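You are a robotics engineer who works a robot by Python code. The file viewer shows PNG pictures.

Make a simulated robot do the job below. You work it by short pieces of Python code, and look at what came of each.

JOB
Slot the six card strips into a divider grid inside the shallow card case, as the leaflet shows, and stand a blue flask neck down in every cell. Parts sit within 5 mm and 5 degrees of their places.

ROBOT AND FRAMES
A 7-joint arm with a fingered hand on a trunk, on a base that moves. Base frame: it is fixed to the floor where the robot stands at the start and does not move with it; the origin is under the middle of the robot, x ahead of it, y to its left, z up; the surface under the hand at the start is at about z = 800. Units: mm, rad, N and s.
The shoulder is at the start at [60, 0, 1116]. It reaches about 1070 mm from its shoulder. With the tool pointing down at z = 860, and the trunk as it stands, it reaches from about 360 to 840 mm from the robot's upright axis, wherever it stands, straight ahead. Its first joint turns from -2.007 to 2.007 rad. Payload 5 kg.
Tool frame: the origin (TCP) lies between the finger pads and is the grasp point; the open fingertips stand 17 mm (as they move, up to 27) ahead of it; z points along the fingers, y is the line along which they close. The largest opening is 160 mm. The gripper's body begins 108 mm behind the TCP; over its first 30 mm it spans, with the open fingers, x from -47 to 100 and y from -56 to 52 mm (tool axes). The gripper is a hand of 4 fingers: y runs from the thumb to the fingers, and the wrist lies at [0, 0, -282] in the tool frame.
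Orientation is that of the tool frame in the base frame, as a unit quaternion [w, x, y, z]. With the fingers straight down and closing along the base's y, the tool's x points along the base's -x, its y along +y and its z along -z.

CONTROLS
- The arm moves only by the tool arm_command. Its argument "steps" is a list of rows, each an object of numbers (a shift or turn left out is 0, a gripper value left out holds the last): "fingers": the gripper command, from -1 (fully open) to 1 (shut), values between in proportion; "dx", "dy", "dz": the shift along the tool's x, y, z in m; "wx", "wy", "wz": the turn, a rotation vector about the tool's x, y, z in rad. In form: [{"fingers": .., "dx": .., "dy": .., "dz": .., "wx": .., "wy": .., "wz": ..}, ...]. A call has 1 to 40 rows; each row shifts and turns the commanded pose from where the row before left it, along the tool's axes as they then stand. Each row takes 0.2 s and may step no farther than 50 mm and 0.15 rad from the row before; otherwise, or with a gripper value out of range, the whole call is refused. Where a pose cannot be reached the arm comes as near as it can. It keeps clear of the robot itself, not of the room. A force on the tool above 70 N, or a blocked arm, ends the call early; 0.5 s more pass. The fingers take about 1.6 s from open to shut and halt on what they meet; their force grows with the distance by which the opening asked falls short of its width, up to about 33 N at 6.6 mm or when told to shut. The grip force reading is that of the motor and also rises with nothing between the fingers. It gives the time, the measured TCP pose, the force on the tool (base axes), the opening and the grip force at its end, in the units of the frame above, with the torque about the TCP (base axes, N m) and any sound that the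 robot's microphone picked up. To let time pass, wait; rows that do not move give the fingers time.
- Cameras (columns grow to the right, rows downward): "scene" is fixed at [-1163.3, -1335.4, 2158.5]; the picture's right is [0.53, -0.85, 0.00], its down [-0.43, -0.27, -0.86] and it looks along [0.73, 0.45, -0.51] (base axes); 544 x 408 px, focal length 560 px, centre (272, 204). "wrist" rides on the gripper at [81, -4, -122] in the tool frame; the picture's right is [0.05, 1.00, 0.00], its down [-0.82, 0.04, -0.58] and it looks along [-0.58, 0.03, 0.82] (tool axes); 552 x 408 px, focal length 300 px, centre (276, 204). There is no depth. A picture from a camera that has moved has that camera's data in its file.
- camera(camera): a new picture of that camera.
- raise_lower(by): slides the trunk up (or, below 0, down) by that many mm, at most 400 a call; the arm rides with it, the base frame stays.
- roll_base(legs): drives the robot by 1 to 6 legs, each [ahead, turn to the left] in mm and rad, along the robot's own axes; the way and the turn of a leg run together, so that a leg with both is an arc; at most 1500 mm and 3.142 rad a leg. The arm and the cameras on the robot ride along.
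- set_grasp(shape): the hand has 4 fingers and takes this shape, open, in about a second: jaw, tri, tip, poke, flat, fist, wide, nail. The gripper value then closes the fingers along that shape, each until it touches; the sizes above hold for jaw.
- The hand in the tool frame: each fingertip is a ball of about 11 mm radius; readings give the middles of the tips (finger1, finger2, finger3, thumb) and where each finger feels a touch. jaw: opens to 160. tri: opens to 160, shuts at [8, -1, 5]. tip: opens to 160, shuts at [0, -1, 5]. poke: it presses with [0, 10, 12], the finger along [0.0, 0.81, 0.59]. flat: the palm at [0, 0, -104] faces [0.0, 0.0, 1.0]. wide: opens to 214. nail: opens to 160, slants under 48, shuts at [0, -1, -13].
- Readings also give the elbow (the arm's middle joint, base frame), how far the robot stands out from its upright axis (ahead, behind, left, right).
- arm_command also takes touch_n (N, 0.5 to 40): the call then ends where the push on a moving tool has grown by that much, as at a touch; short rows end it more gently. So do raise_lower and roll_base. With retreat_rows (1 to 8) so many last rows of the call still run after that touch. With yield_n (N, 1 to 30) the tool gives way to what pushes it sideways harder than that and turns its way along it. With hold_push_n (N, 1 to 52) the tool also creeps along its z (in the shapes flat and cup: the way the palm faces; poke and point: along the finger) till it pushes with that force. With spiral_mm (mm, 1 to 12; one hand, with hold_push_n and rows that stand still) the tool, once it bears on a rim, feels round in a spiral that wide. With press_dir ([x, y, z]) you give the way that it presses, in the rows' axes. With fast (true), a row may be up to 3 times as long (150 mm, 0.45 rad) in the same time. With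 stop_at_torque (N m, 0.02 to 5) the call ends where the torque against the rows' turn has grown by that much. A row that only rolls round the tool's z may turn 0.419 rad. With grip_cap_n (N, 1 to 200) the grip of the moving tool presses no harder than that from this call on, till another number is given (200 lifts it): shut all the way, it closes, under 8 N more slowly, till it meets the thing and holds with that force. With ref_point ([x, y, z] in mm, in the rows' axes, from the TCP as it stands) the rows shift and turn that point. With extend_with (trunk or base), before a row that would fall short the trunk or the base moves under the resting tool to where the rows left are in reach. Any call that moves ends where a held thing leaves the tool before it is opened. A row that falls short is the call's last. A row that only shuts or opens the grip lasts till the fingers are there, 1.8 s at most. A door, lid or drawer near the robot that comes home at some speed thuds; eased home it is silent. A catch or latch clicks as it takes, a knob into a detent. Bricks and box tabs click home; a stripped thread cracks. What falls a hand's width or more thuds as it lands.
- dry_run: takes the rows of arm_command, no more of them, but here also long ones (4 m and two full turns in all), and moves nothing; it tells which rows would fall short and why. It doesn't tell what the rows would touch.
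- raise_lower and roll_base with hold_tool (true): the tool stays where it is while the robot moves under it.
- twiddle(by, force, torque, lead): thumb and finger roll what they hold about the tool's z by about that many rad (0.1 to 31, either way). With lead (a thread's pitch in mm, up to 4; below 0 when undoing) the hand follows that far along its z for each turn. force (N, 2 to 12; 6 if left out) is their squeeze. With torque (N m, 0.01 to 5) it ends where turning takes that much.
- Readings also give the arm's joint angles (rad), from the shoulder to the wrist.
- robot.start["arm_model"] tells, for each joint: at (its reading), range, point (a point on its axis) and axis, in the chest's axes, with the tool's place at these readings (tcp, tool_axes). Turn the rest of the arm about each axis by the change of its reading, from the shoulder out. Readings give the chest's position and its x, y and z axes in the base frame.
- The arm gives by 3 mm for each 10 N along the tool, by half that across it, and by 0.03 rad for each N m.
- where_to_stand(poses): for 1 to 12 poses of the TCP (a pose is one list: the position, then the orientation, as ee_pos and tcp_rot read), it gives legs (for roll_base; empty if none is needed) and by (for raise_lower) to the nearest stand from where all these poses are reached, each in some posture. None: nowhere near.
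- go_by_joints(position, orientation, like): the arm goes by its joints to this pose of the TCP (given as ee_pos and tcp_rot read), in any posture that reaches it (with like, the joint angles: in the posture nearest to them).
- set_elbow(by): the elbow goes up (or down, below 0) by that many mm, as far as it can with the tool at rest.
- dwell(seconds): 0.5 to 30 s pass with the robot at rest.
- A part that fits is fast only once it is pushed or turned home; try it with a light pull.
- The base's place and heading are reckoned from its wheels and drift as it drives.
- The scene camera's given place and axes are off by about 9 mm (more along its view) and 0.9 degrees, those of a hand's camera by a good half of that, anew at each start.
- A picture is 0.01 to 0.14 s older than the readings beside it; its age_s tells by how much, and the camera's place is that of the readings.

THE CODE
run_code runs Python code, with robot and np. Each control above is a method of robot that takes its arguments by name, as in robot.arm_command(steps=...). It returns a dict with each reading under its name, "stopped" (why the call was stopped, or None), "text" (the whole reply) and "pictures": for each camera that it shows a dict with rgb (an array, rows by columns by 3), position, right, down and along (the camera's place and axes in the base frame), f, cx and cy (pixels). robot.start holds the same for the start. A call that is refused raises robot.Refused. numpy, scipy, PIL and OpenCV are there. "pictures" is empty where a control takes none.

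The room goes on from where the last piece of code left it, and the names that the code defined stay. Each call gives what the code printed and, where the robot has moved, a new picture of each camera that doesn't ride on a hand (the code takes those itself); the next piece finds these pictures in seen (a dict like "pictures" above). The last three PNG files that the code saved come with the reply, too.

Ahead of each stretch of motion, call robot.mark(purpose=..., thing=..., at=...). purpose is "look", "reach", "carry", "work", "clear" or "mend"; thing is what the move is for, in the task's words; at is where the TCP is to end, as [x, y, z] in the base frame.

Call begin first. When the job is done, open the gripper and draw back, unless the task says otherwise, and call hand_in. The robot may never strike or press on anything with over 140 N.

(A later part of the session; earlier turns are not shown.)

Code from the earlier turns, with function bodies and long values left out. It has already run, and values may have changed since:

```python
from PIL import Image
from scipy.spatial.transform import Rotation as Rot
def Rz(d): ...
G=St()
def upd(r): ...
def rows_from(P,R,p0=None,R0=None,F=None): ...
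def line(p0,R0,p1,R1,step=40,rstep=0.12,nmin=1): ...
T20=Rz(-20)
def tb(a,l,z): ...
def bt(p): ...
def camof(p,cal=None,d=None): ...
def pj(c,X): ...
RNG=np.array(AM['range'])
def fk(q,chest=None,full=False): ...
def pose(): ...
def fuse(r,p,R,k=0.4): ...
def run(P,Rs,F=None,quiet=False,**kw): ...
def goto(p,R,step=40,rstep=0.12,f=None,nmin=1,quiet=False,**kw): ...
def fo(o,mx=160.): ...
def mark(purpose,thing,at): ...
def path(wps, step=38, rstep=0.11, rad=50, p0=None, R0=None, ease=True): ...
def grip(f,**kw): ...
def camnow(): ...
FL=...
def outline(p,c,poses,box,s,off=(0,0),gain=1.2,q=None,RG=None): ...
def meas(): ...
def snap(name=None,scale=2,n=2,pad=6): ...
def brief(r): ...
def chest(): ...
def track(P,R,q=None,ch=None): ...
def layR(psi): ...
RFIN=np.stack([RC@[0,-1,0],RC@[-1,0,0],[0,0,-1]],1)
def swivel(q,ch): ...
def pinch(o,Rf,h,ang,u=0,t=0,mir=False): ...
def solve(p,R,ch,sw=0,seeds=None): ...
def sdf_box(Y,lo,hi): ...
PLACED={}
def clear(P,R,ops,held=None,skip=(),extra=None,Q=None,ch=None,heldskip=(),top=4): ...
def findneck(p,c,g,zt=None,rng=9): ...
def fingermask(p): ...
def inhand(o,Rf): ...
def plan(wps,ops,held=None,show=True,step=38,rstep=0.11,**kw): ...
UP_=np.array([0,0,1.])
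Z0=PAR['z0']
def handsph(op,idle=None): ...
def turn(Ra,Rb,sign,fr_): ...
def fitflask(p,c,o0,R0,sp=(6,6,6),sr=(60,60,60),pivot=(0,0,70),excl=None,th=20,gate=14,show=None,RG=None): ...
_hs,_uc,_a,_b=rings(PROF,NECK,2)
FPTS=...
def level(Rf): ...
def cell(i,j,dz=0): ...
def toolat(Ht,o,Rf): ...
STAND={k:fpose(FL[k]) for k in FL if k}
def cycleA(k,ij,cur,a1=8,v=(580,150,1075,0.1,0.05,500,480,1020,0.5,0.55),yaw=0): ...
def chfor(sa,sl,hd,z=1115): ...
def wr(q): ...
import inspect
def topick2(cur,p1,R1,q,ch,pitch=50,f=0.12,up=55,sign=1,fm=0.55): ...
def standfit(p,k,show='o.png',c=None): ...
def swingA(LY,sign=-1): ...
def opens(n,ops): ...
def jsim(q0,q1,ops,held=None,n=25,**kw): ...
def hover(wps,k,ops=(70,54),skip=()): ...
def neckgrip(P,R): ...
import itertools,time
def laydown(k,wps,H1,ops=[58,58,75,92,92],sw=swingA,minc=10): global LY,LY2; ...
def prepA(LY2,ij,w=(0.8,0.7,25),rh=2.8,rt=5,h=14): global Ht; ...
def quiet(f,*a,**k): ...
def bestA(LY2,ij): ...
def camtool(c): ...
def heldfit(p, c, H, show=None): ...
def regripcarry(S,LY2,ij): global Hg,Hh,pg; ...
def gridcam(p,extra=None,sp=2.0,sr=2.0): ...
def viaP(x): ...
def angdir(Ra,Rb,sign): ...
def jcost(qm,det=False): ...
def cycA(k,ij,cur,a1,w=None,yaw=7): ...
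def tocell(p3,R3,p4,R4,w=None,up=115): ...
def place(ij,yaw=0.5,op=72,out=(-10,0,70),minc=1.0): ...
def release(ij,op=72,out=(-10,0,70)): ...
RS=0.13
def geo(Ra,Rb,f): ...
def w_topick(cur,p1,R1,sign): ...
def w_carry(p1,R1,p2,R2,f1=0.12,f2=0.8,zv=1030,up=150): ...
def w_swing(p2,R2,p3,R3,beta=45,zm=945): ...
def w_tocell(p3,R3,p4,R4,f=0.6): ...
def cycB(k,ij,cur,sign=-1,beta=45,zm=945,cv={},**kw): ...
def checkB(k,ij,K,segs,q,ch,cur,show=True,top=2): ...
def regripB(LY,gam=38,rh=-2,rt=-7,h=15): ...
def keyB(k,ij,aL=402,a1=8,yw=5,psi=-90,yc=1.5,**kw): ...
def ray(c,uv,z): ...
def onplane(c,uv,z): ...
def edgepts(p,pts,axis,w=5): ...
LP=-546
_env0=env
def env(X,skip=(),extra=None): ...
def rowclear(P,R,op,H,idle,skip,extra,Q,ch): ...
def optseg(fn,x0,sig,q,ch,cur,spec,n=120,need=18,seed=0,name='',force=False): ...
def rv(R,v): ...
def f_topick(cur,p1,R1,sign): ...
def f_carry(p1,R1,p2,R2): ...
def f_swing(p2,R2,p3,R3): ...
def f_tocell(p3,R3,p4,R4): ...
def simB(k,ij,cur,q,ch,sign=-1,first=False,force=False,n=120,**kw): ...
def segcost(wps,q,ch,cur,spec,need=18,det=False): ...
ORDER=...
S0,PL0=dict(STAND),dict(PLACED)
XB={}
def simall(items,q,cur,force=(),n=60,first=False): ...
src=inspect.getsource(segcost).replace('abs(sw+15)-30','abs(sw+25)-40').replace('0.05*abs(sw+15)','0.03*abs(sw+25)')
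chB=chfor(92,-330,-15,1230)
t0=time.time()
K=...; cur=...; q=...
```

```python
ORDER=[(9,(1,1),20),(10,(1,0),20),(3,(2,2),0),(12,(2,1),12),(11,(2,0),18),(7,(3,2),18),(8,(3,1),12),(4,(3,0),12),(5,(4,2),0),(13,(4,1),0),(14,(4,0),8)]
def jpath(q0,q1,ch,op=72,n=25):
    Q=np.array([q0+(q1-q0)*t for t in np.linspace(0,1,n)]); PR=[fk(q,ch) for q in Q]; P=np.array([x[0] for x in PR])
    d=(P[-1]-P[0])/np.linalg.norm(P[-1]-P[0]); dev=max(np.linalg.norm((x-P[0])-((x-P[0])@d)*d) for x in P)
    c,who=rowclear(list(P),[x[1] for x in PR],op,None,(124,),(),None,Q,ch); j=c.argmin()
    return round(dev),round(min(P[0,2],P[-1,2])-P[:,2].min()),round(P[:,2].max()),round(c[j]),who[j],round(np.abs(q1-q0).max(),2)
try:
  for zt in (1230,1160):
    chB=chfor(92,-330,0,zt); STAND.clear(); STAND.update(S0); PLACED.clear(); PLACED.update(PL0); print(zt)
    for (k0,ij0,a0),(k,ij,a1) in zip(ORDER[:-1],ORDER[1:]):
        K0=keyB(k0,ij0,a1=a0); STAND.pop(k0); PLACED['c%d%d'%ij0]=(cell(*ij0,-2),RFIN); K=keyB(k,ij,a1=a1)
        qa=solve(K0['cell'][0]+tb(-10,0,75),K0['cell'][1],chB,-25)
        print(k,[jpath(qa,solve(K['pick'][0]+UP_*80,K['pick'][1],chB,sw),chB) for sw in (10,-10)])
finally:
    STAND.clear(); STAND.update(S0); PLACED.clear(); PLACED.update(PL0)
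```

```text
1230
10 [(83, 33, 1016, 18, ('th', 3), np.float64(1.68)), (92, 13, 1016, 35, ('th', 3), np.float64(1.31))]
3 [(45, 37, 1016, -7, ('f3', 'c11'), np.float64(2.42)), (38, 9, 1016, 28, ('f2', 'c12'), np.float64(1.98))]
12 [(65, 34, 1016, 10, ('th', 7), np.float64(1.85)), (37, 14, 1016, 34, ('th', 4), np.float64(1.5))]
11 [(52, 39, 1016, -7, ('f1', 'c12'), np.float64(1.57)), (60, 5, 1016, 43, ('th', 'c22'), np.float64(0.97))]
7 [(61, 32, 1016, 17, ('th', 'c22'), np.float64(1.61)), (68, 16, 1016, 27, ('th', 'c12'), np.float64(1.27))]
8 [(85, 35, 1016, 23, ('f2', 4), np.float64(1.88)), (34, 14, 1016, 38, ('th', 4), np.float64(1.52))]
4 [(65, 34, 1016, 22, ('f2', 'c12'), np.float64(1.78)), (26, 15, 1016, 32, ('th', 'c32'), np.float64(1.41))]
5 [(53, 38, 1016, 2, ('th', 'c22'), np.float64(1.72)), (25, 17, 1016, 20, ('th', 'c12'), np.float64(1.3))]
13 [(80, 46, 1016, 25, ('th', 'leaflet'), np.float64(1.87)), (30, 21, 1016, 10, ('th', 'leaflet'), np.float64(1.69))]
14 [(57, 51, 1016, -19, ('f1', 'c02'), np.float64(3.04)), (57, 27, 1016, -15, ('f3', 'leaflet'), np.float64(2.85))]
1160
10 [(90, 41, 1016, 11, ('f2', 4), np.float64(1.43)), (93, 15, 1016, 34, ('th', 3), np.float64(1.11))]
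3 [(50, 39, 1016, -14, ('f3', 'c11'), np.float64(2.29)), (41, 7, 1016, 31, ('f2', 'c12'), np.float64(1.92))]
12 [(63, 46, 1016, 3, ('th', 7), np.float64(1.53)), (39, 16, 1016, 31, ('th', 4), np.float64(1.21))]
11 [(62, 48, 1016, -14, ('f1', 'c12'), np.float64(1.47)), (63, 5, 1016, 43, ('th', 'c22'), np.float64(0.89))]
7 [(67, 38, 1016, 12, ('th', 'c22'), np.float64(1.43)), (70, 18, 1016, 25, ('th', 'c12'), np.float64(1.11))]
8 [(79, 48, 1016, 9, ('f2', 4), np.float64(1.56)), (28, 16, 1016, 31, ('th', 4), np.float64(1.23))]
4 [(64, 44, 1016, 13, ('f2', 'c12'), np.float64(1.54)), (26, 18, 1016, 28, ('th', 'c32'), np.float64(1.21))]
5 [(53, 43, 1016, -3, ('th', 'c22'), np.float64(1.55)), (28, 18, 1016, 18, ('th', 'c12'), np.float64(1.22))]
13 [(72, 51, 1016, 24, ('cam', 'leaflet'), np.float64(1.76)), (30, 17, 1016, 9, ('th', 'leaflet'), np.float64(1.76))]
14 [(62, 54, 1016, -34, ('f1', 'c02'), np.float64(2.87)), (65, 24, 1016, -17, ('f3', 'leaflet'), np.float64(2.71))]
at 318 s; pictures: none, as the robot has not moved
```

```python
ch=chest(); b0=bt(ch[0]); hd0=np.degrees(np.arctan2(*bt(ch[1][:,0])[[1,0]])); tgt=np.array([32,-315.]); d=tgt-b0[:2]; hb=np.degrees(np.arctan2(-d[1],-d[0])); print(b0,hd0,hb,np.linalg.norm(d))
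# sweep of the arm during the drive
q=np.array(G.last['joint angles']); worst=(1e9,)
for s in np.linspace(0,3,46):
    pos=b0[:2]+d*np.clip(s-1,0,1); hd=hd0+(hb-hd0)*min(s,1)-hb*np.clip(s-2,0,1); c_=(tb(*pos,b0[2]+100),Rz(-20+hd)); pp,RR=fk(q,c_)
    c,who=rowclear([pp],[RR],76,None,(124,),(),None,[q],c_); worst=min(worst,(round(c[0]),who[0],round(s,2)))
print(worst,bt(pp))
assert worst[0]>60
mark('reach','blue flask',keyB(9,(1,1),a1=20)['pick'][0])
e,Re=pose(); r=robot.raise_lower(by=100); fuse(r,e+UP_*100,Re)
r=robot.roll_base(legs=[[0,float(np.radians(hb-hd0))],[-float(np.linalg.norm(d)),0],[0,float(np.radians(-hb))]]); upd(r); G.est=meas(); brief(r)
ch=chest(); print(bt(ch[0]),np.degrees(np.arctan2(*bt(ch[1][:,0])[[1,0]])))
p=snap('w.png'); Image.fromarray(outline(p,camof(p),list(STAND.values()),(0,0,552,408),2)).save('o.png')
```

```text
[  69.04  207.76 1116.  ] 10.537824595014179 85.94664208910109 524.0726118207831
(167, ('f1', 'leaflet'), np.float64(0.47)) [ 501.21 -654.27 1115.69]
t 329.8 tb [ 511.38 -648.79 1114.6 ] err [-1.35  0.14 -1.39] [ 2.34  1.89 -0.56] F [-0.56  0.65 -0.4 ] M [0.03, -0.01, 0.01] open 75.6 grip 0.0 stop 
    {'joint angles': [-0.492, 0.707, -1.559, 2.459, 1.703, 1.164, -0.836]}
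[  39.85 -313.58 1217.4 ] 0.37687225832624216
at 330 s; pictures: scene, w.png, o.png
```

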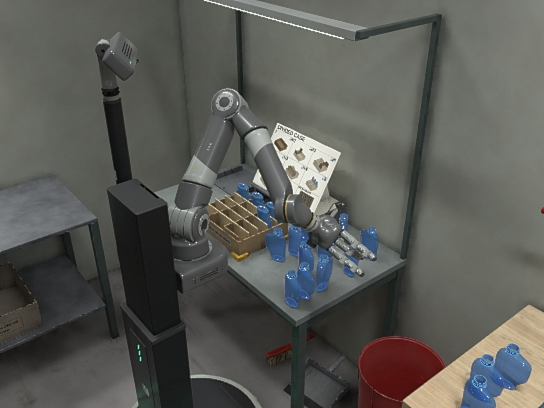

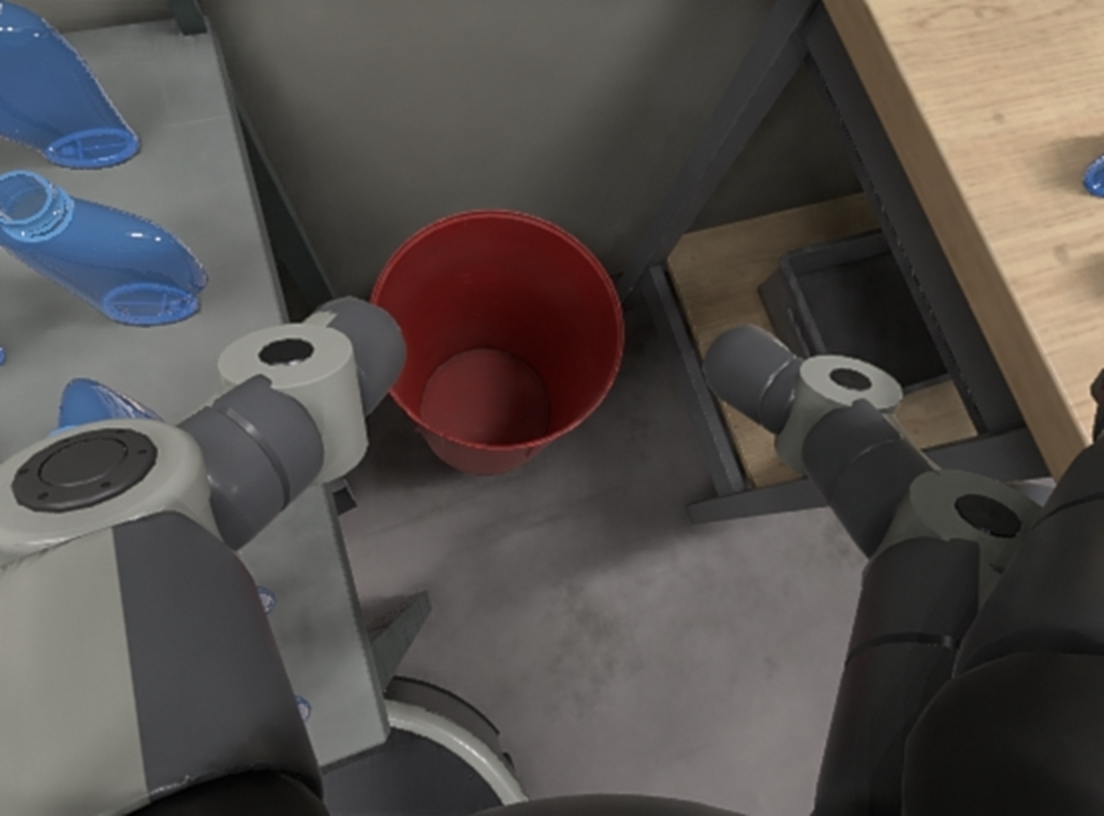

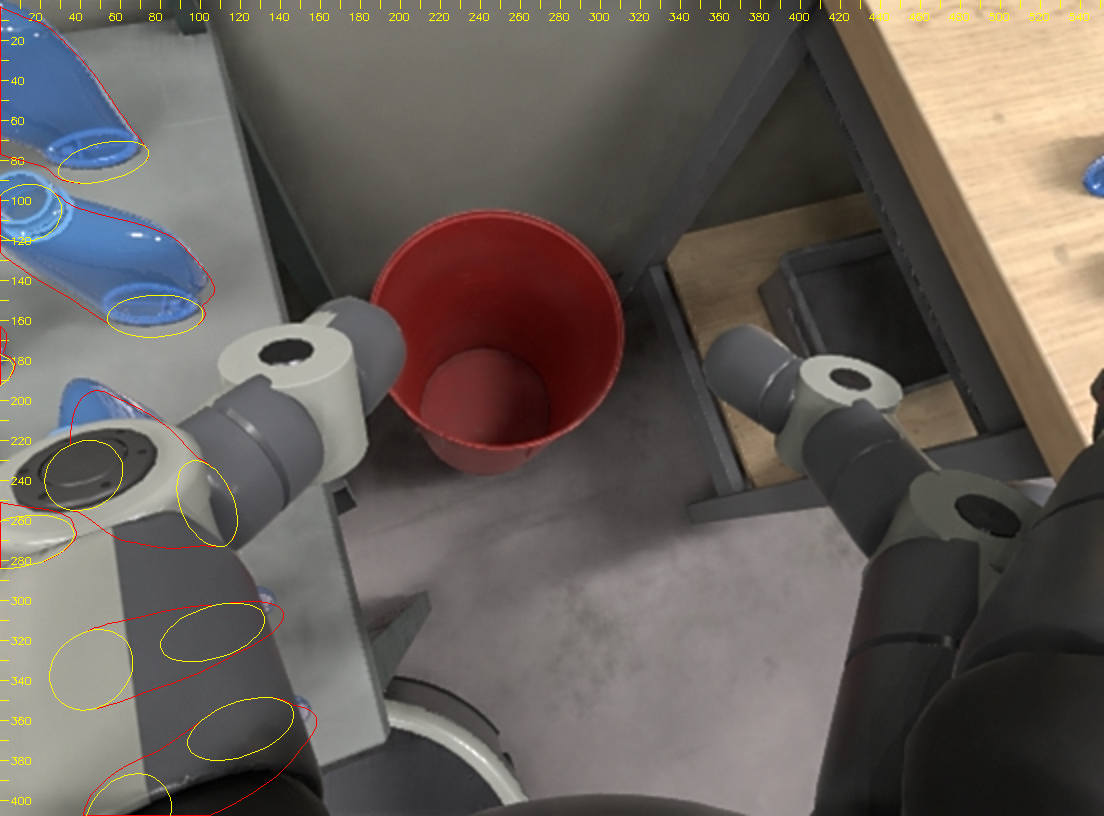

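```python
c=camof(p)
er=edgepts(p,[(108,30),(115,60),(123,90),(131,120),(139,150),(165,255),(173,290),(182,322),(191,358)],0,4); ef=edgepts(p,[(167,382),(175,379),(185,375)],1,4)
Er=np.array([onplane(c,uv,Z0)[:2] for uv in er]); Ef=np.array([onplane(c,uv,Z0)[:2] for uv in ef]); print(Er.tolist(),Ef.tolist())
nk,sc=findneck(p,c,STAND[12][0]+tb(8,3,0),rng=14); print(bt(nk),bt(STAND[12][0]),sc)
for z in (750,800,850): print(z,[onplane(c,np.array(x)/2,z)[:2].tolist() for x in ((866,5),(975,235),(1085,440))])
```

```text
[[927.0, -532.6], [867.5, -532.3], [809.5, -537.1], [754.8, -537.2], [702.5, -537.1], [536.8, -531.0], [484.5, -535.2], [441.6, -530.3], [391.7, -534.9]] [[377.6, -496.4], [377.6, -506.8], [377.4, -520.0]]
[ 723.54 -446.6   939.67] [ 713.72 -448.49  800.3 ] 36.39103698730469
750 [[921.3, -1218.8], [623.4, -1210.2], [392.2, -1217.5]]
800 [[877.1, -1158.7], [608.8, -1151.0], [400.6, -1157.6]]
850 [[832.9, -1098.7], [594.2, -1091.8], [408.9, -1097.7]]
at 330 s; pictures: none, as the robot has not moved
```

```python
dv=tb(-10,0,0); G.ot=G.ot+dv; G.est=(G.est[0]+dv,G.est[1])
def env(X,skip=(),extra=None):
    out=_env0(X,skip,extra); Y=X@T20
    out['table']=sdf_box(Y,(367.5,-532,Z0-40),(956,612,Z0)); out['legR']=sdf_box(Y,(377,-523,0),(427,-473,Z0-20)); out['postR']=sdf_box(Y,(915,-550,0),(975,-495,2000))
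    out['wood']=np.minimum(sdf_box(Y,(300,-1700,0),(1250,-1015,910)),sdf_box(Y,(350,-1700,0),(1250,-1060,1050)))
    return out
ch=chB=chest(); q=np.array(G.last['joint angles']); cur=pose()
K=keyB(9,(1,1),aL=392,psi=-86.5,a1=20); p1,R1=K['pick']
w0=[(p1+UP_*115+tb(15,-30,0),geo(cur[1],R1,0.8),60),(p1+UP_*80,R1)]
P,R,Q,pen=segcost(w0,q,ch,cur,(62,None,(124,),(),None),det=True)
simB(9,(1,1),(P[-1],R[-1]),Q[-1],ch,first=True,n=40,aL=392,psi=-86.5,a1=20);
```

```text
11 rows pen 6.5 [-0.76  0.98 -1.4   2.12  0.33  1.52  0.02] sw 56 m 0.11 q2 0.71 q6 1.05 dq 0.18 tight 64.3 / 18.0 ('f2', 9) 11
pick    [-0.69  1.1  -1.25  2.14  0.54  1.4   0.01] E 0.0 [(41.5, 'th', 10, 2), (41.7, 'f1', 10, 2)]
carry   20 rows pen 0.0 [ 0.84  1.37 -0.24  1.34 -0.04  2.09 -2.21] sw 15 m 0.35 q2 0.46 q6 1.39 dq 0.21 tight -0.0 / -1.0 ('flask', 'table') 0
swing   25 rows pen 0.0 [-0.16  0.81  0.2   2.36 -1.56  1.22 -1.87] sw -9 m 0.21 q2 0.72 q6 1.22 dq 0.12 tight 17.4 / 16.7 ('f3', 11) 5
regrip  [-0.17  1.02  0.14  2.27 -1.67  1.16 -1.72] E 0.0 [(6.0, 'th', 10, 2), (6.4, 'th', 'table', 2)]
tocell  20 rows pen 0.0 [-0.57  0.49  0.29  1.97 -1.52  0.66  0.32] sw -8 m 0.14 q2 0.22 q6 0.66 dq 0.27 tight -1.4 / -2.4 ('flask', 'table') 0
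place   [-0.65  0.72  0.19  1.96 -1.92  0.63  0.78] E 0.0 [(4.2, 'f3', 'c00', 3), (5.2, 'f1', 'case', 3)]
out     [-0.63  0.55  0.23  2.   -1.67  0.63  0.52] E 0.0 [(16.5, 'th', 'c12', 0), (31.6, 'th', 'case', 0)]
at 330 s; pictures: none, as the robot has not moved
```

```python
G.idle=(124,); P,R,ok,cl=plan(w0,[76,54],rstep=RS); assert ok
r=run(P,R,opens(len(P),[76,54]))
p=snap('w.png'); c=camnow()
for j in STAND:
    uv=pj(c,(STAND[j][0]+UP_*139)[None])[0]
    if 10<uv[0]<542 and 10<uv[1]<398:
        nk,sc=findneck(p,c,STAND[j][0]); print(j,bt(nk-STAND[j][0])[:2].round(1),round(sc))
Image.fromarray(outline(p,c,list(STAND.values()),(0,0,552,408),2)).save('o.png')
```

```text
11 rows; every row is in reach | q [-0.76  0.98 -1.4   2.12  0.33  1.52  0.02] margin 0.11 [(63.0, 'f2', 9, 10), (64.5, 'th', 9, 10), (80.3, 'th', 10, 10), (81.6, 'f2', 10, 10)]
t 332.5 tb [ 419.61 -445.63 1016.9 ] err [0.77 1.53 1.21] [-0.24 -2.83 -1.24] F [ 0.13 -0.06 -0.1 ] M [0.02, -0.0, 0.01] open 54.9 grip 0.1 stop 
    {'joint angles': [-0.756, 0.984, -1.4, 2.122, 0.33, 1.527, 0.01]}
9 [-1.8 -1. ] 110
at 332 s; pictures: scene, w.png, o.png
```

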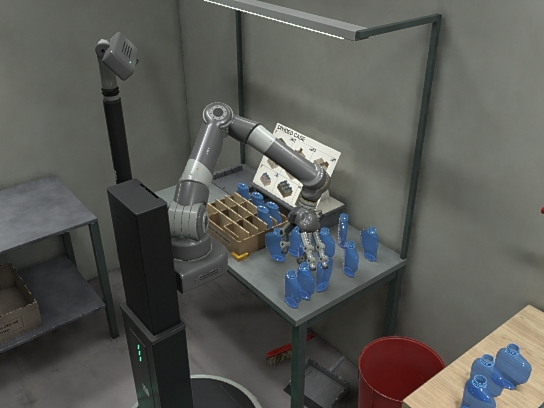

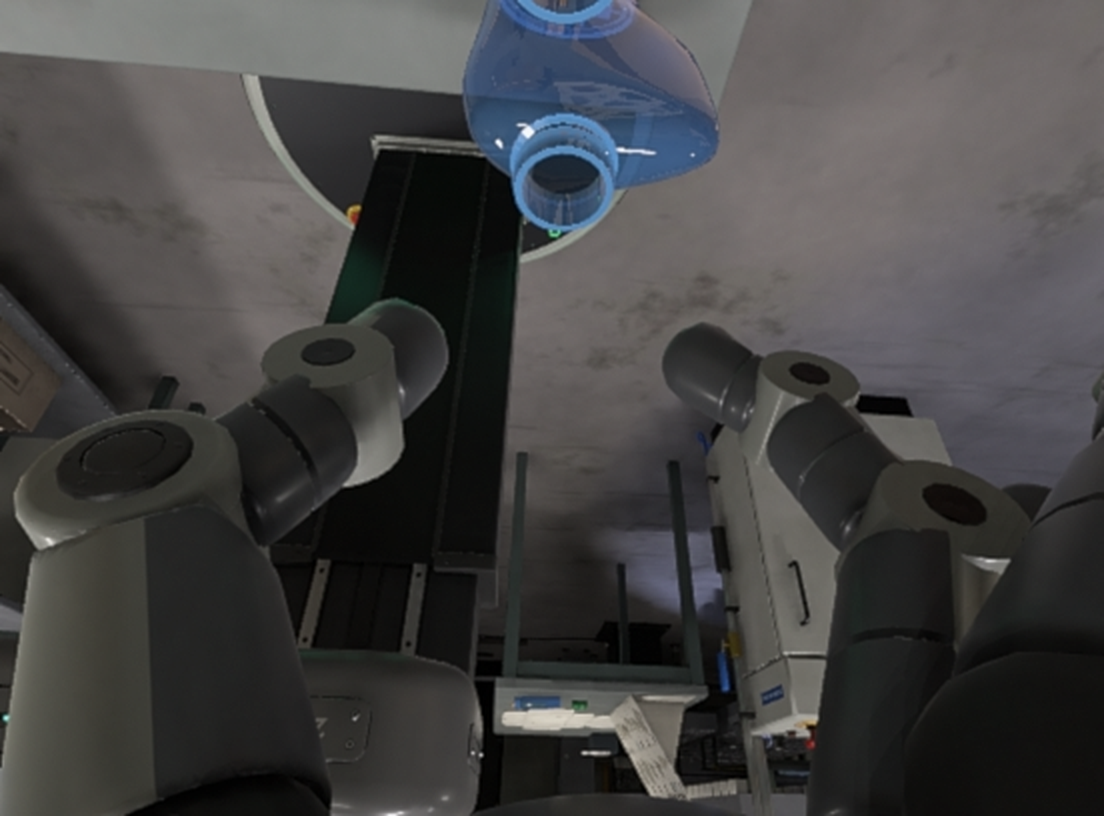

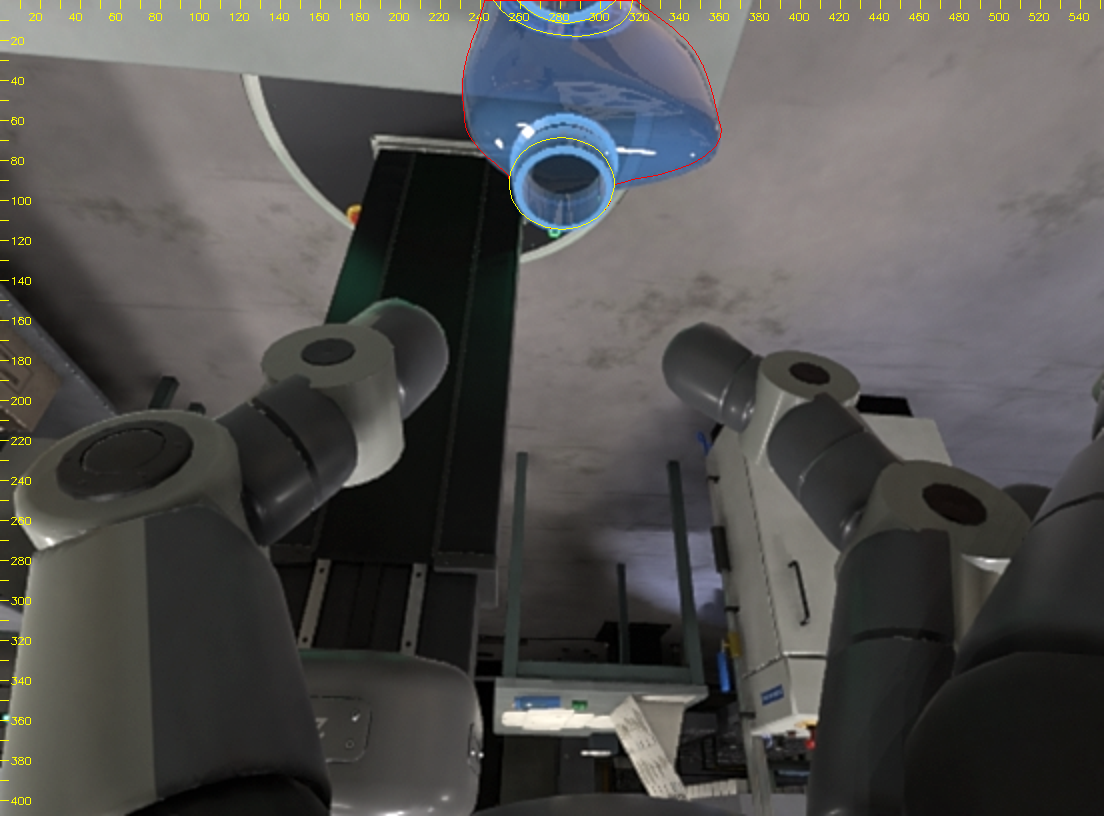

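```python
print('front',[onplane(c,uv,Z0)[:2].tolist() for uv in edgepts(p,[(10,27),(50,31),(100,35),(160,41),(220,46)],1,4)])
print('right',[onplane(c,uv,Z0)[:2].tolist() for uv in edgepts(p,[(375,5),(371,20),(366,36)],0,4)])
print('F10 near rim',onplane(c,(282,12.0),Z0+139.4),bt(STAND[10][0]))
o,Rf=standfit(p,9,c=c); STAND[9]=(o,Rf)
K=keyB(9,(1,1),aL=392,psi=-86.5,a1=20); G.idle=(100,124)
P,R,ok,cl=plan([K['pick']],54,step=28,top=4); assert ok and cl[0][0]>4
r=neckgrip(P,R); H1=inhand(*STAND[9]); p=snap('w.png')
print(inhand(*fitflask(p,camnow(),*STAND[9],sp=(2,2,1),sr=(40,40,60),pivot=(0,0,130),excl=fingermask(p),show='o1.png'))[0]-H1[0])
```

```text
front [[368.8, -183.2], [369.0, -221.4], [369.3, -269.8], [368.1, -328.5], [368.0, -388.9]]
right [[418.0, -531.9], [405.1, -532.0], [390.3, -531.6]]
F10 near rim [ 464.5 -444.3  939.7] [ 481.39 -443.39  800.3 ]
neck [ 415.31 -449.    939.67] moved [-1.77 -1.    0.  ] score 110
flask shift u,t,h [-0.5 -0.1  0.1] turn [-0.1  0.  -2.3] n 81 / 184 rms 0.62 mean 0.1
yaw -95.9 was -93.53802440429484
4 rows; every row is in reach | q [-0.68  1.12 -1.26  2.14  0.55  1.42  0.02] margin 0.43 [(6.1, 'f2', 9, 3), (8.0, 'th', 9, 3), (39.4, 'f1', 9, 3), (40.6, 'th', 10, 3)]
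t 335.9 tb [ 417.26 -448.52  937.6 ] err [ 0.25 -1.11  0.41] [-1.21 -1.57  0.47] F [-0.71 -0.68  3.2 ] M [-0.07, -0.02, 0.05] open 29.2 grip 0.2 stop 
    {'mean force': [0.08, -0.31, 0.99], 'touch': [None, [6.1, 21.5, 19.0], None, [0.2, -21.1, 5.0]], 'joint angles': [-0.682, 1.119, -1.264, 2.136, 0.548, 1.422, 0.014]}
flask shift u,t,h [-4.3 -1.  -1.3] turn [-2.1  0.  -0.9] n 90 / 221 rms 1.12 mean -0.33
[-4.55 -4.82  2.96]
at 336 s; pictures: scene, o.png, w.png, o1.png
```

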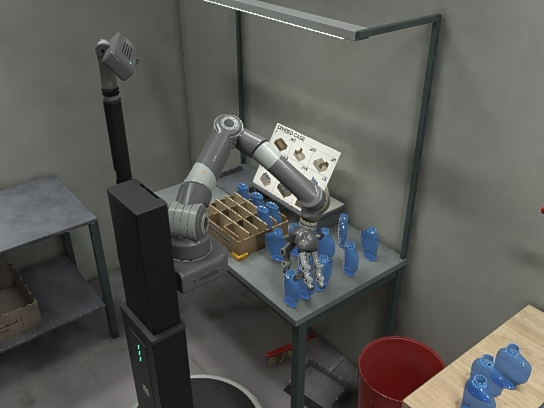

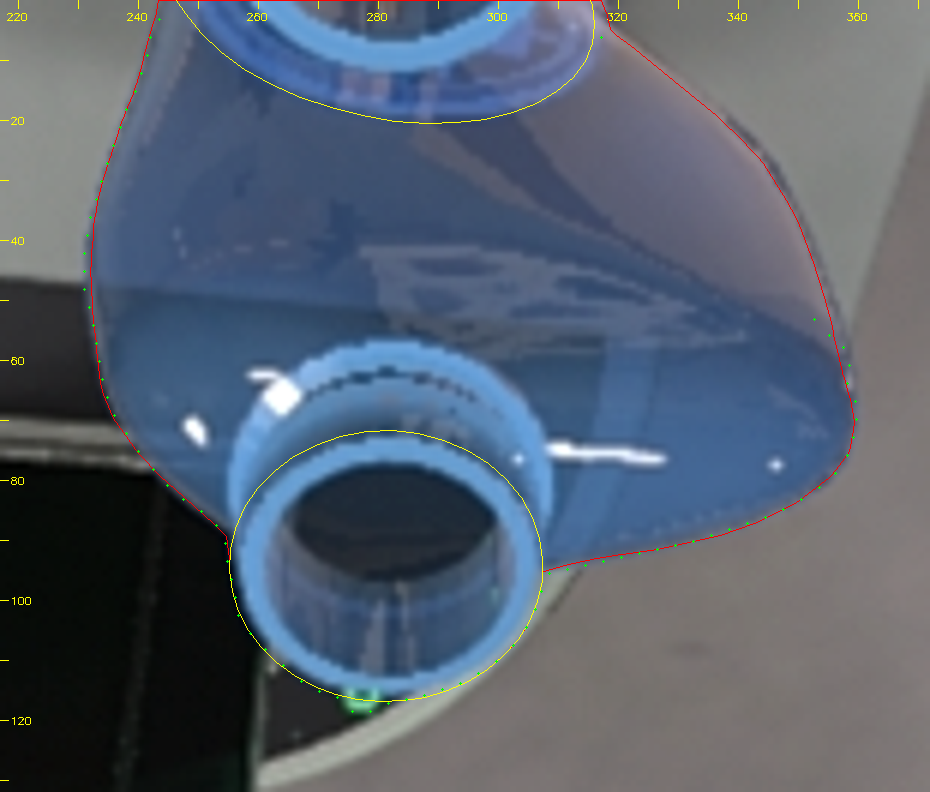

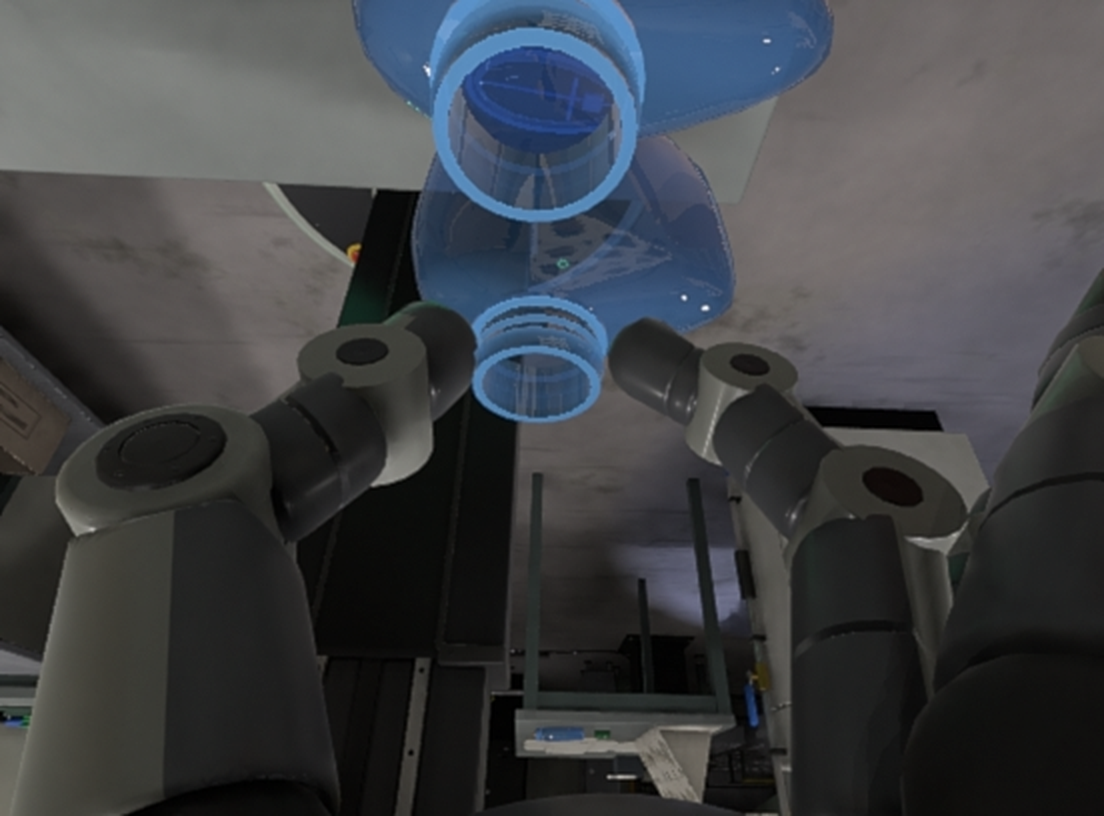

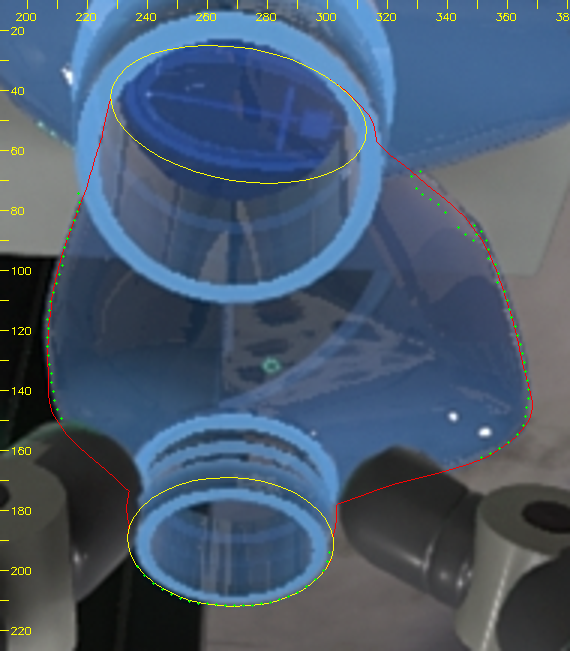

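```python
r=robot.camera(camera='wrist'); print({k:r[k] for k in r if k in('opening','grip_force','touch','force','fingertips','time')})
print(G.log[-2]['opening'],G.log[-2].get('touch'),G.log[-3]['opening'],G.log[-3].get('touch'),G.log[-2]['fingertips'],G.log[-1]['fingertips']); print(np.round(_hs[-9:],1),np.round((_uc+_a)[-9:],1),np.round((_uc-_a)[-9:],1))
nk,sc=findneck(p,camnow(),STAND[9][0]); print(bt(nk-STAND[9][0]),sc)
```

```text
{}
41.5 None 54.8 None [[30.1, 122.1, -12.5], [-0.7, 30.7, 5.5], [-29.9, 123.4, -12.8], [0.4, -32.9, 4.2]] [[29.6, 121.5, -11.0], [0.5, 22.9, 7.3], [-29.6, 124.3, -14.3], [0.5, -32.2, 3.7]]
[117.  119.  121.  122.5 124.  128.  133.4 134.9 139.4] [27.2 23.  18.7 18.1 18.1 17.5 17.5 16.7 16.7] [-26.4 -23.8 -21.  -18.1 -18.1 -17.5 -17.5 -16.7 -16.7]
[  0.63   4.13 139.37] 97.14546203613281
at 336 s; pictures: none, as the robot has not moved
```

```python
HP=133.3
STAND[9]=(np.array([nk[0],nk[1],Z0]),STAND[9][1])
p1,R1=pinch(STAND[9][0],Rz(5)@STAND[9][1],HP,20); mark('mend','blue flask',p1)
e,Re=pose(); r=run([e+UP_*1.5,(e+p1)/2+UP_*1.5,p1],[Re,R1,R1],[fo(43)]*3)
r=grip(1.0,grip_cap_n=14); brief(r); print(r['fingertips'])
p=snap('w.png'); o,Rf=fitflask(p,camnow(),*STAND[9],sp=(3,2,0.5),sr=(10,20,60),pivot=(0,0,130),excl=fingermask(p),show='o1.png'); H1=inhand(o,Rf)
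```

```text
t 336.8 tb [ 419.24 -444.06  937.1 ] err [ 1.52  0.04 -1.39] [-5.09 -2.23  1.16] F [-0.12 -0.26  0.6 ] M [0.03, 0.01, -0.01] open 43.7 grip 0.0 stop 
    {'joint angles': [-0.693, 1.114, -1.265, 2.138, 0.543, 1.428, 0.019]}
t 338.3 tb [ 419.19 -444.19  937.  ] err [ 1.52  0.04 -1.39] [-5.09 -2.23  1.16] F [ 0.23 -0.34  0.2 ] M [-0.01, 0.01, -0.02] open 28.4 grip 14.0 stop 
    {'mean force': [0.04, 0.1, 0.37], 'touch': [None, [0.5, 15.3, 7.3], None, [-1.9, -17.3, 4.1]], 'joint angles': [-0.691, 1.114, -1.265, 2.138, 0.543, 1.428, 0.019]}
[[30.6, 112.5, -4.9], [-0.3, 22.0, 6.5], [-30.2, 111.7, -4.4], [-0.5, -25.8, 2.7]]
flask shift u,t,h [-0.5 -3.  -0.8] turn [-0.9  0.7 -2.8] n 84 / 191 rms 0.65 mean -0.25
at 338 s; pictures: scene, w.png, o1.png
```

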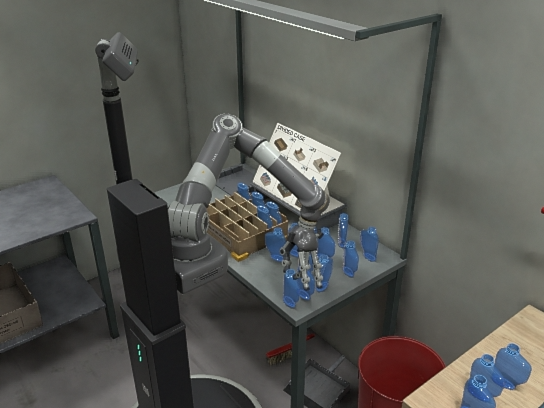

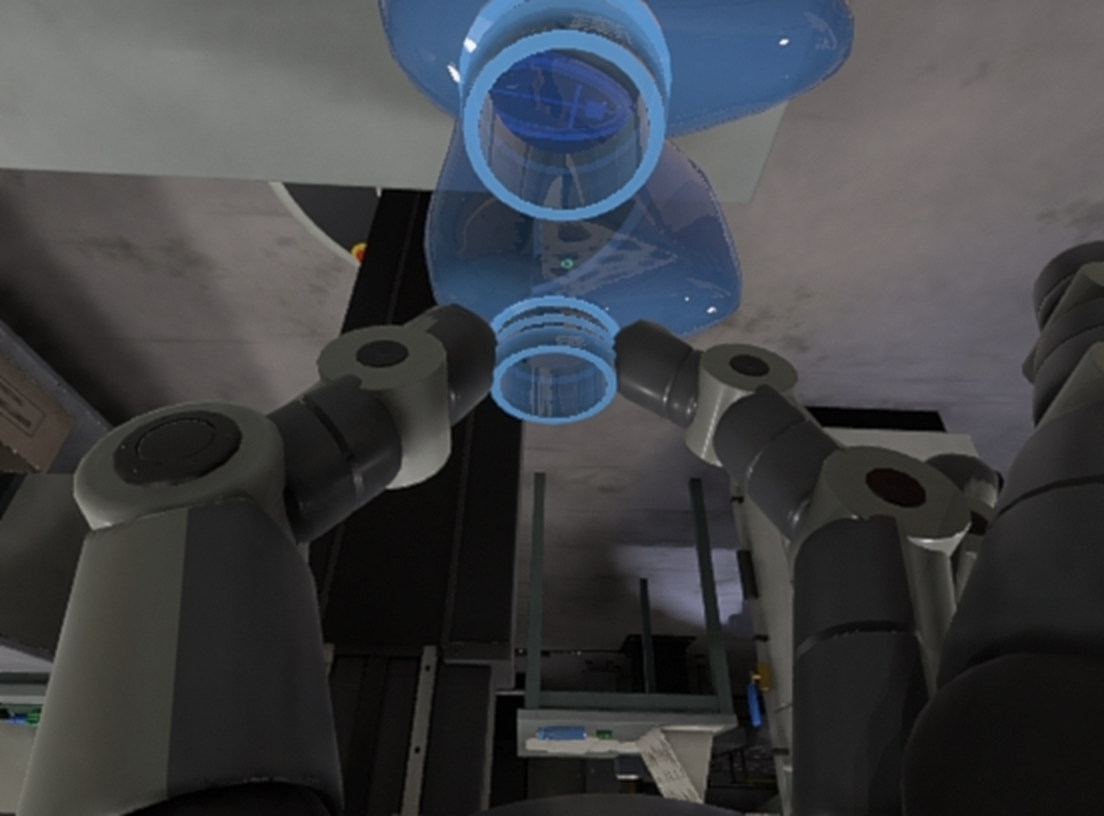

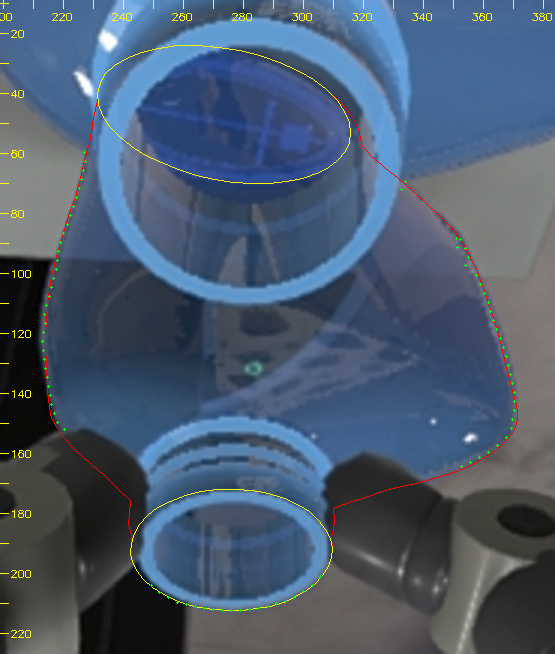

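```python
def keyB(k,ij,aL=402,a1=8,yw=5,psi=-90,yc=1.5,**kw):
    o,Rf=STAND[k]; p1,R1=pinch(o,Rz(yw)@Rf,HP,a1); RL=layR(psi); oL=tb(aL,LP,Z0+18)-RL[:,2]*HP; p2,R2=pinch(oL,RL,HP,a1+1)
    LY=(oL,RL@Rz(-6.8)); p3,R3=regripB(LY,**kw); H=(R3.T@(oL-p3),R3.T@LY[1]); p4,R4=toolat(H,cell(*ij,-2),Rz(yc)@RFIN)
    return dict(pick=(p1,R1),lay=(p2,R2),regrip=(p3,R3),cell=(p4,R4),H=H,LY=LY,H1=(R1.T@(o-p1),R1.T@Rf))
print('neck in tool',H1[0]+H1[1][:,2]*HP)
LP=-548
K=keyB(9,(1,1),aL=392,psi=-86.5,a1=20); H1=inhand(STAND[9][0],Rz(-2.8)@STAND[9][1])
def planseg(name,k,f,spec,n=60,force=False):
    fn,x0,sig=f; x,P,R,Q,pen=optseg(fn,XB.get((k,name),XB.get(name,x0)),sig,np.array(G.last['joint angles']),chest(),pose(),spec,n=n,name=name,force=force); XB[k,name]=x
    t=robot.dry_run(steps=rows_from(P,R))['text']; print(t.split('fingertips')[0].strip()); assert t.startswith('every'),'reach'
    return P,R,pen
P,R,pen=planseg('carry',9,f_carry(*pose(),*K['lay']),(27,H1,(97,),(9,),None))
print(np.array([bt(x) for x in P[::2]]).round().tolist()); assert pen<1
mark('carry','blue flask',K['lay'][0]); r=run(P,R); o9=STAND.pop(9)
p=snap('w.png'); c=camnow(); e,Re=pose()
o,Rf=fitflask(p,c,e+Re@H1[0],Re@H1[1],sp=(1.5,1.5,1.5),sr=(30,50,60),pivot=(0,0,HP),excl=fingermask(p),show='o.png')
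print('base',bt(o),'neck',bt(o+Rf[:,2]*HP),'u',bt(Rf[:,0]),'lowest',(o+FPTS@Rf.T)[:,2].min()-Z0)
```

```text
neck in tool [-3.25  0.09  6.62]
carry   20 rows pen 0.0 [ 0.85  1.37 -0.24  1.34 -0.05  2.09 -2.21] sw 15 m 0.34 q2 0.46 q6 1.41 dq 0.21 tight -0.0 / -1.0 ('flask', 'table') 0
every row is in reach
[[418.0, -444.0, 957.0], [415.0, -449.0, 1004.0], [411.0, -456.0, 1032.0], [407.0, -463.0, 1060.0], [400.0, -480.0, 1074.0], [386.0, -524.0, 1025.0], [385.0, -540.0, 979.0], [387.0, -545.0, 939.0], [390.0, -549.0, 900.0], [391.0, -553.0, 845.0]]
t 342.8 tb [ 388.56 -553.27  824.9 ] err [-2.93 -0.37 -1.26] [ 4.99  2.49 -3.99] F [ 0.3  -0.53 -0.6 ] M [0.09, -0.05, -0.02] open 28.3 grip 14.3 stop 
    {'touch': [None, [-0.5, 15.4, 7.1], None, [-0.8, -16.9, 3.2]], 'joint angles': [0.845, 1.37, -0.253, 1.34, -0.047, 2.103, -2.22]}
flask shift u,t,h [-0.2 -2.3 -0.8] turn [-1.1  0.8  0.1] n 131 / 261 rms 0.57 mean -0.07
base [ 379.91 -415.18  816.61] neck [ 390.33 -548.    820.97] u [ 0.99  0.07 -0.14] lowest -1.3065192850307312
at 343 s; pictures: scene, w.png, o.png
```

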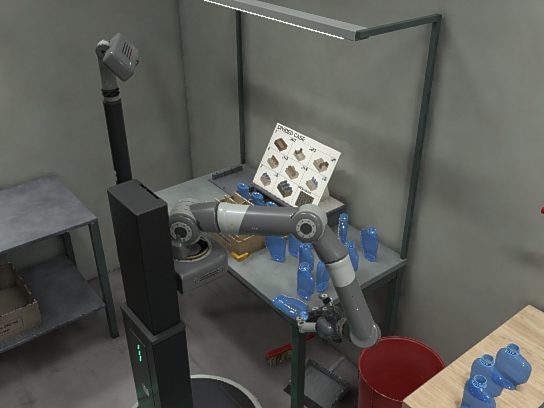

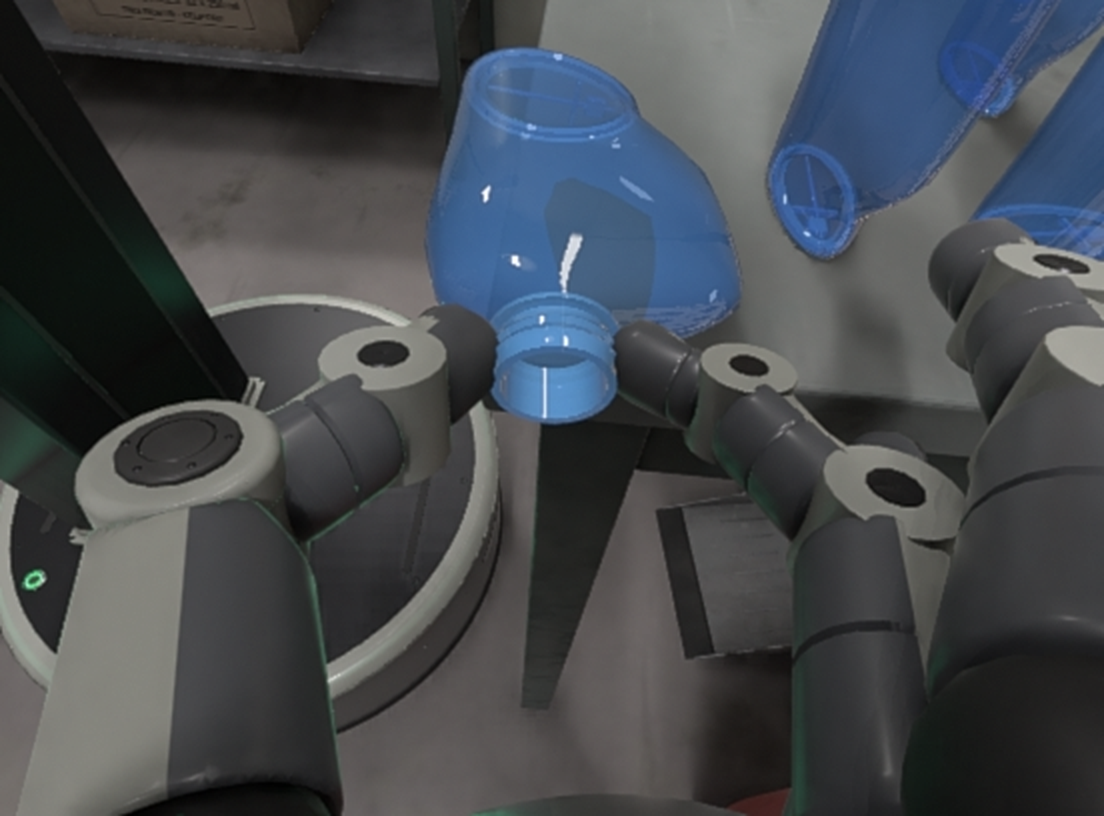

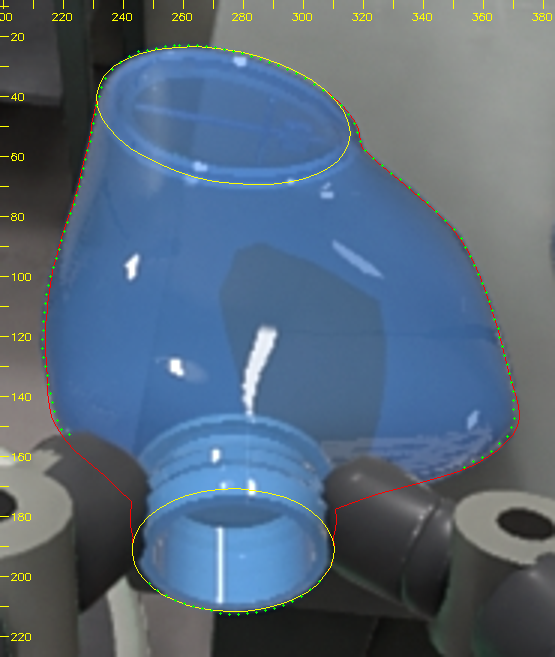

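```python
p2,R2=K['lay']; e,Re=pose()
r=goto(p2+tb(1.5,0,-0.5),R2,step=3.2,touch_n=2.0)
e2=pose()[0]; r=grip(fo(58)); brief(r)
p=snap('w.png'); c=camnow()
LY=fitflask(p,c,np.r_[(o+e2-e)[:2],Z0+17.6],level(Rf)@Rz(-6.8),sp=(5,0.5,5),sr=(8,60,40),excl=fingermask(p),show='o.png'); print(bt(LY[0]),bt(LY[1][:,2]))
p3,R3=regripB(LY); G.idle=(110,124); print(clear([p3],[R3],82,extra={'ly':LY},top=5))
P,R,pen=planseg('swing',9,f_swing(*pose(),p3,R3),(72,None,(124,),(),{'ly':LY})); print(np.array([bt(x) for x in P[::2]]).round().tolist())
```

```text
t 344.2 tb [ 391.96 -553.51  819.8 ] err [-1.04 -0.62  0.14] [ 0.66  3.97 -2.29] F [0.28 0.1  0.9 ] M [0.06, 0.0, 0.03] open 28.3 grip 13.9 stop stopped in row 3: the force on the tool changed by as much as was asked; the commanded pos
    {'touch': [None, [1.0, 16.1, 7.8], None, [-0.7, -16.7, 3.9]], 'joint angles': [0.843, 1.382, -0.25, 1.323, -0.044, 2.103, -2.213]}
t 345.9 tb [ 392.09 -553.57  819.5 ] err [-1.04 -0.62  0.14] [ 0.66  3.97 -2.29] F [-0.24 -0.51  0.5 ] M [0.03, -0.02, -0.02] open 57.7 grip 0.0 stop 
    {'mean force': [0.02, -0.01, 0.21], 'joint angles': [0.843, 1.382, -0.251, 1.326, -0.04, 2.1, -2.211]}
flask shift u,t,h [-1.2 -0.4 -1.5] turn [-1.2  0.9  0.1] n 168 / 297 rms 0.69 mean -0.04
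[ 378.92 -414.32  816.42] [ 0.1  -1.    0.02]
[(0.6, 'th', 'ly', 0), (6.4, 'th', 'table', 0), (8.2, 'f2', 'ly', 0), (11.7, 'th', 10, 0), (34.7, 'f2', 'table', 0)]
swing   25 rows pen 0.0 [-0.17  0.8   0.2   2.39 -1.58  1.22 -1.85] sw -9 m 0.17 q2 0.7 q6 1.22 dq 0.12 tight 10.5 / 9.5 ('f2', 'table') 0
every row is in reach
[[398.0, -556.0, 836.0], [419.0, -562.0, 900.0], [430.0, -549.0, 952.0], [437.0, -528.0, 998.0], [437.0, -509.0, 1027.0], [428.0, -491.0, 1034.0], [410.0, -474.0, 1019.0], [391.0, -457.0, 999.0], [372.0, -440.0, 980.0], [352.0, -423.0, 960.0], [348.0, -412.0, 939.0], [366.0, -411.0, 914.0], [382.0, -411.0, 895.0]]
at 346 s; pictures: scene, w.png, o.png
```

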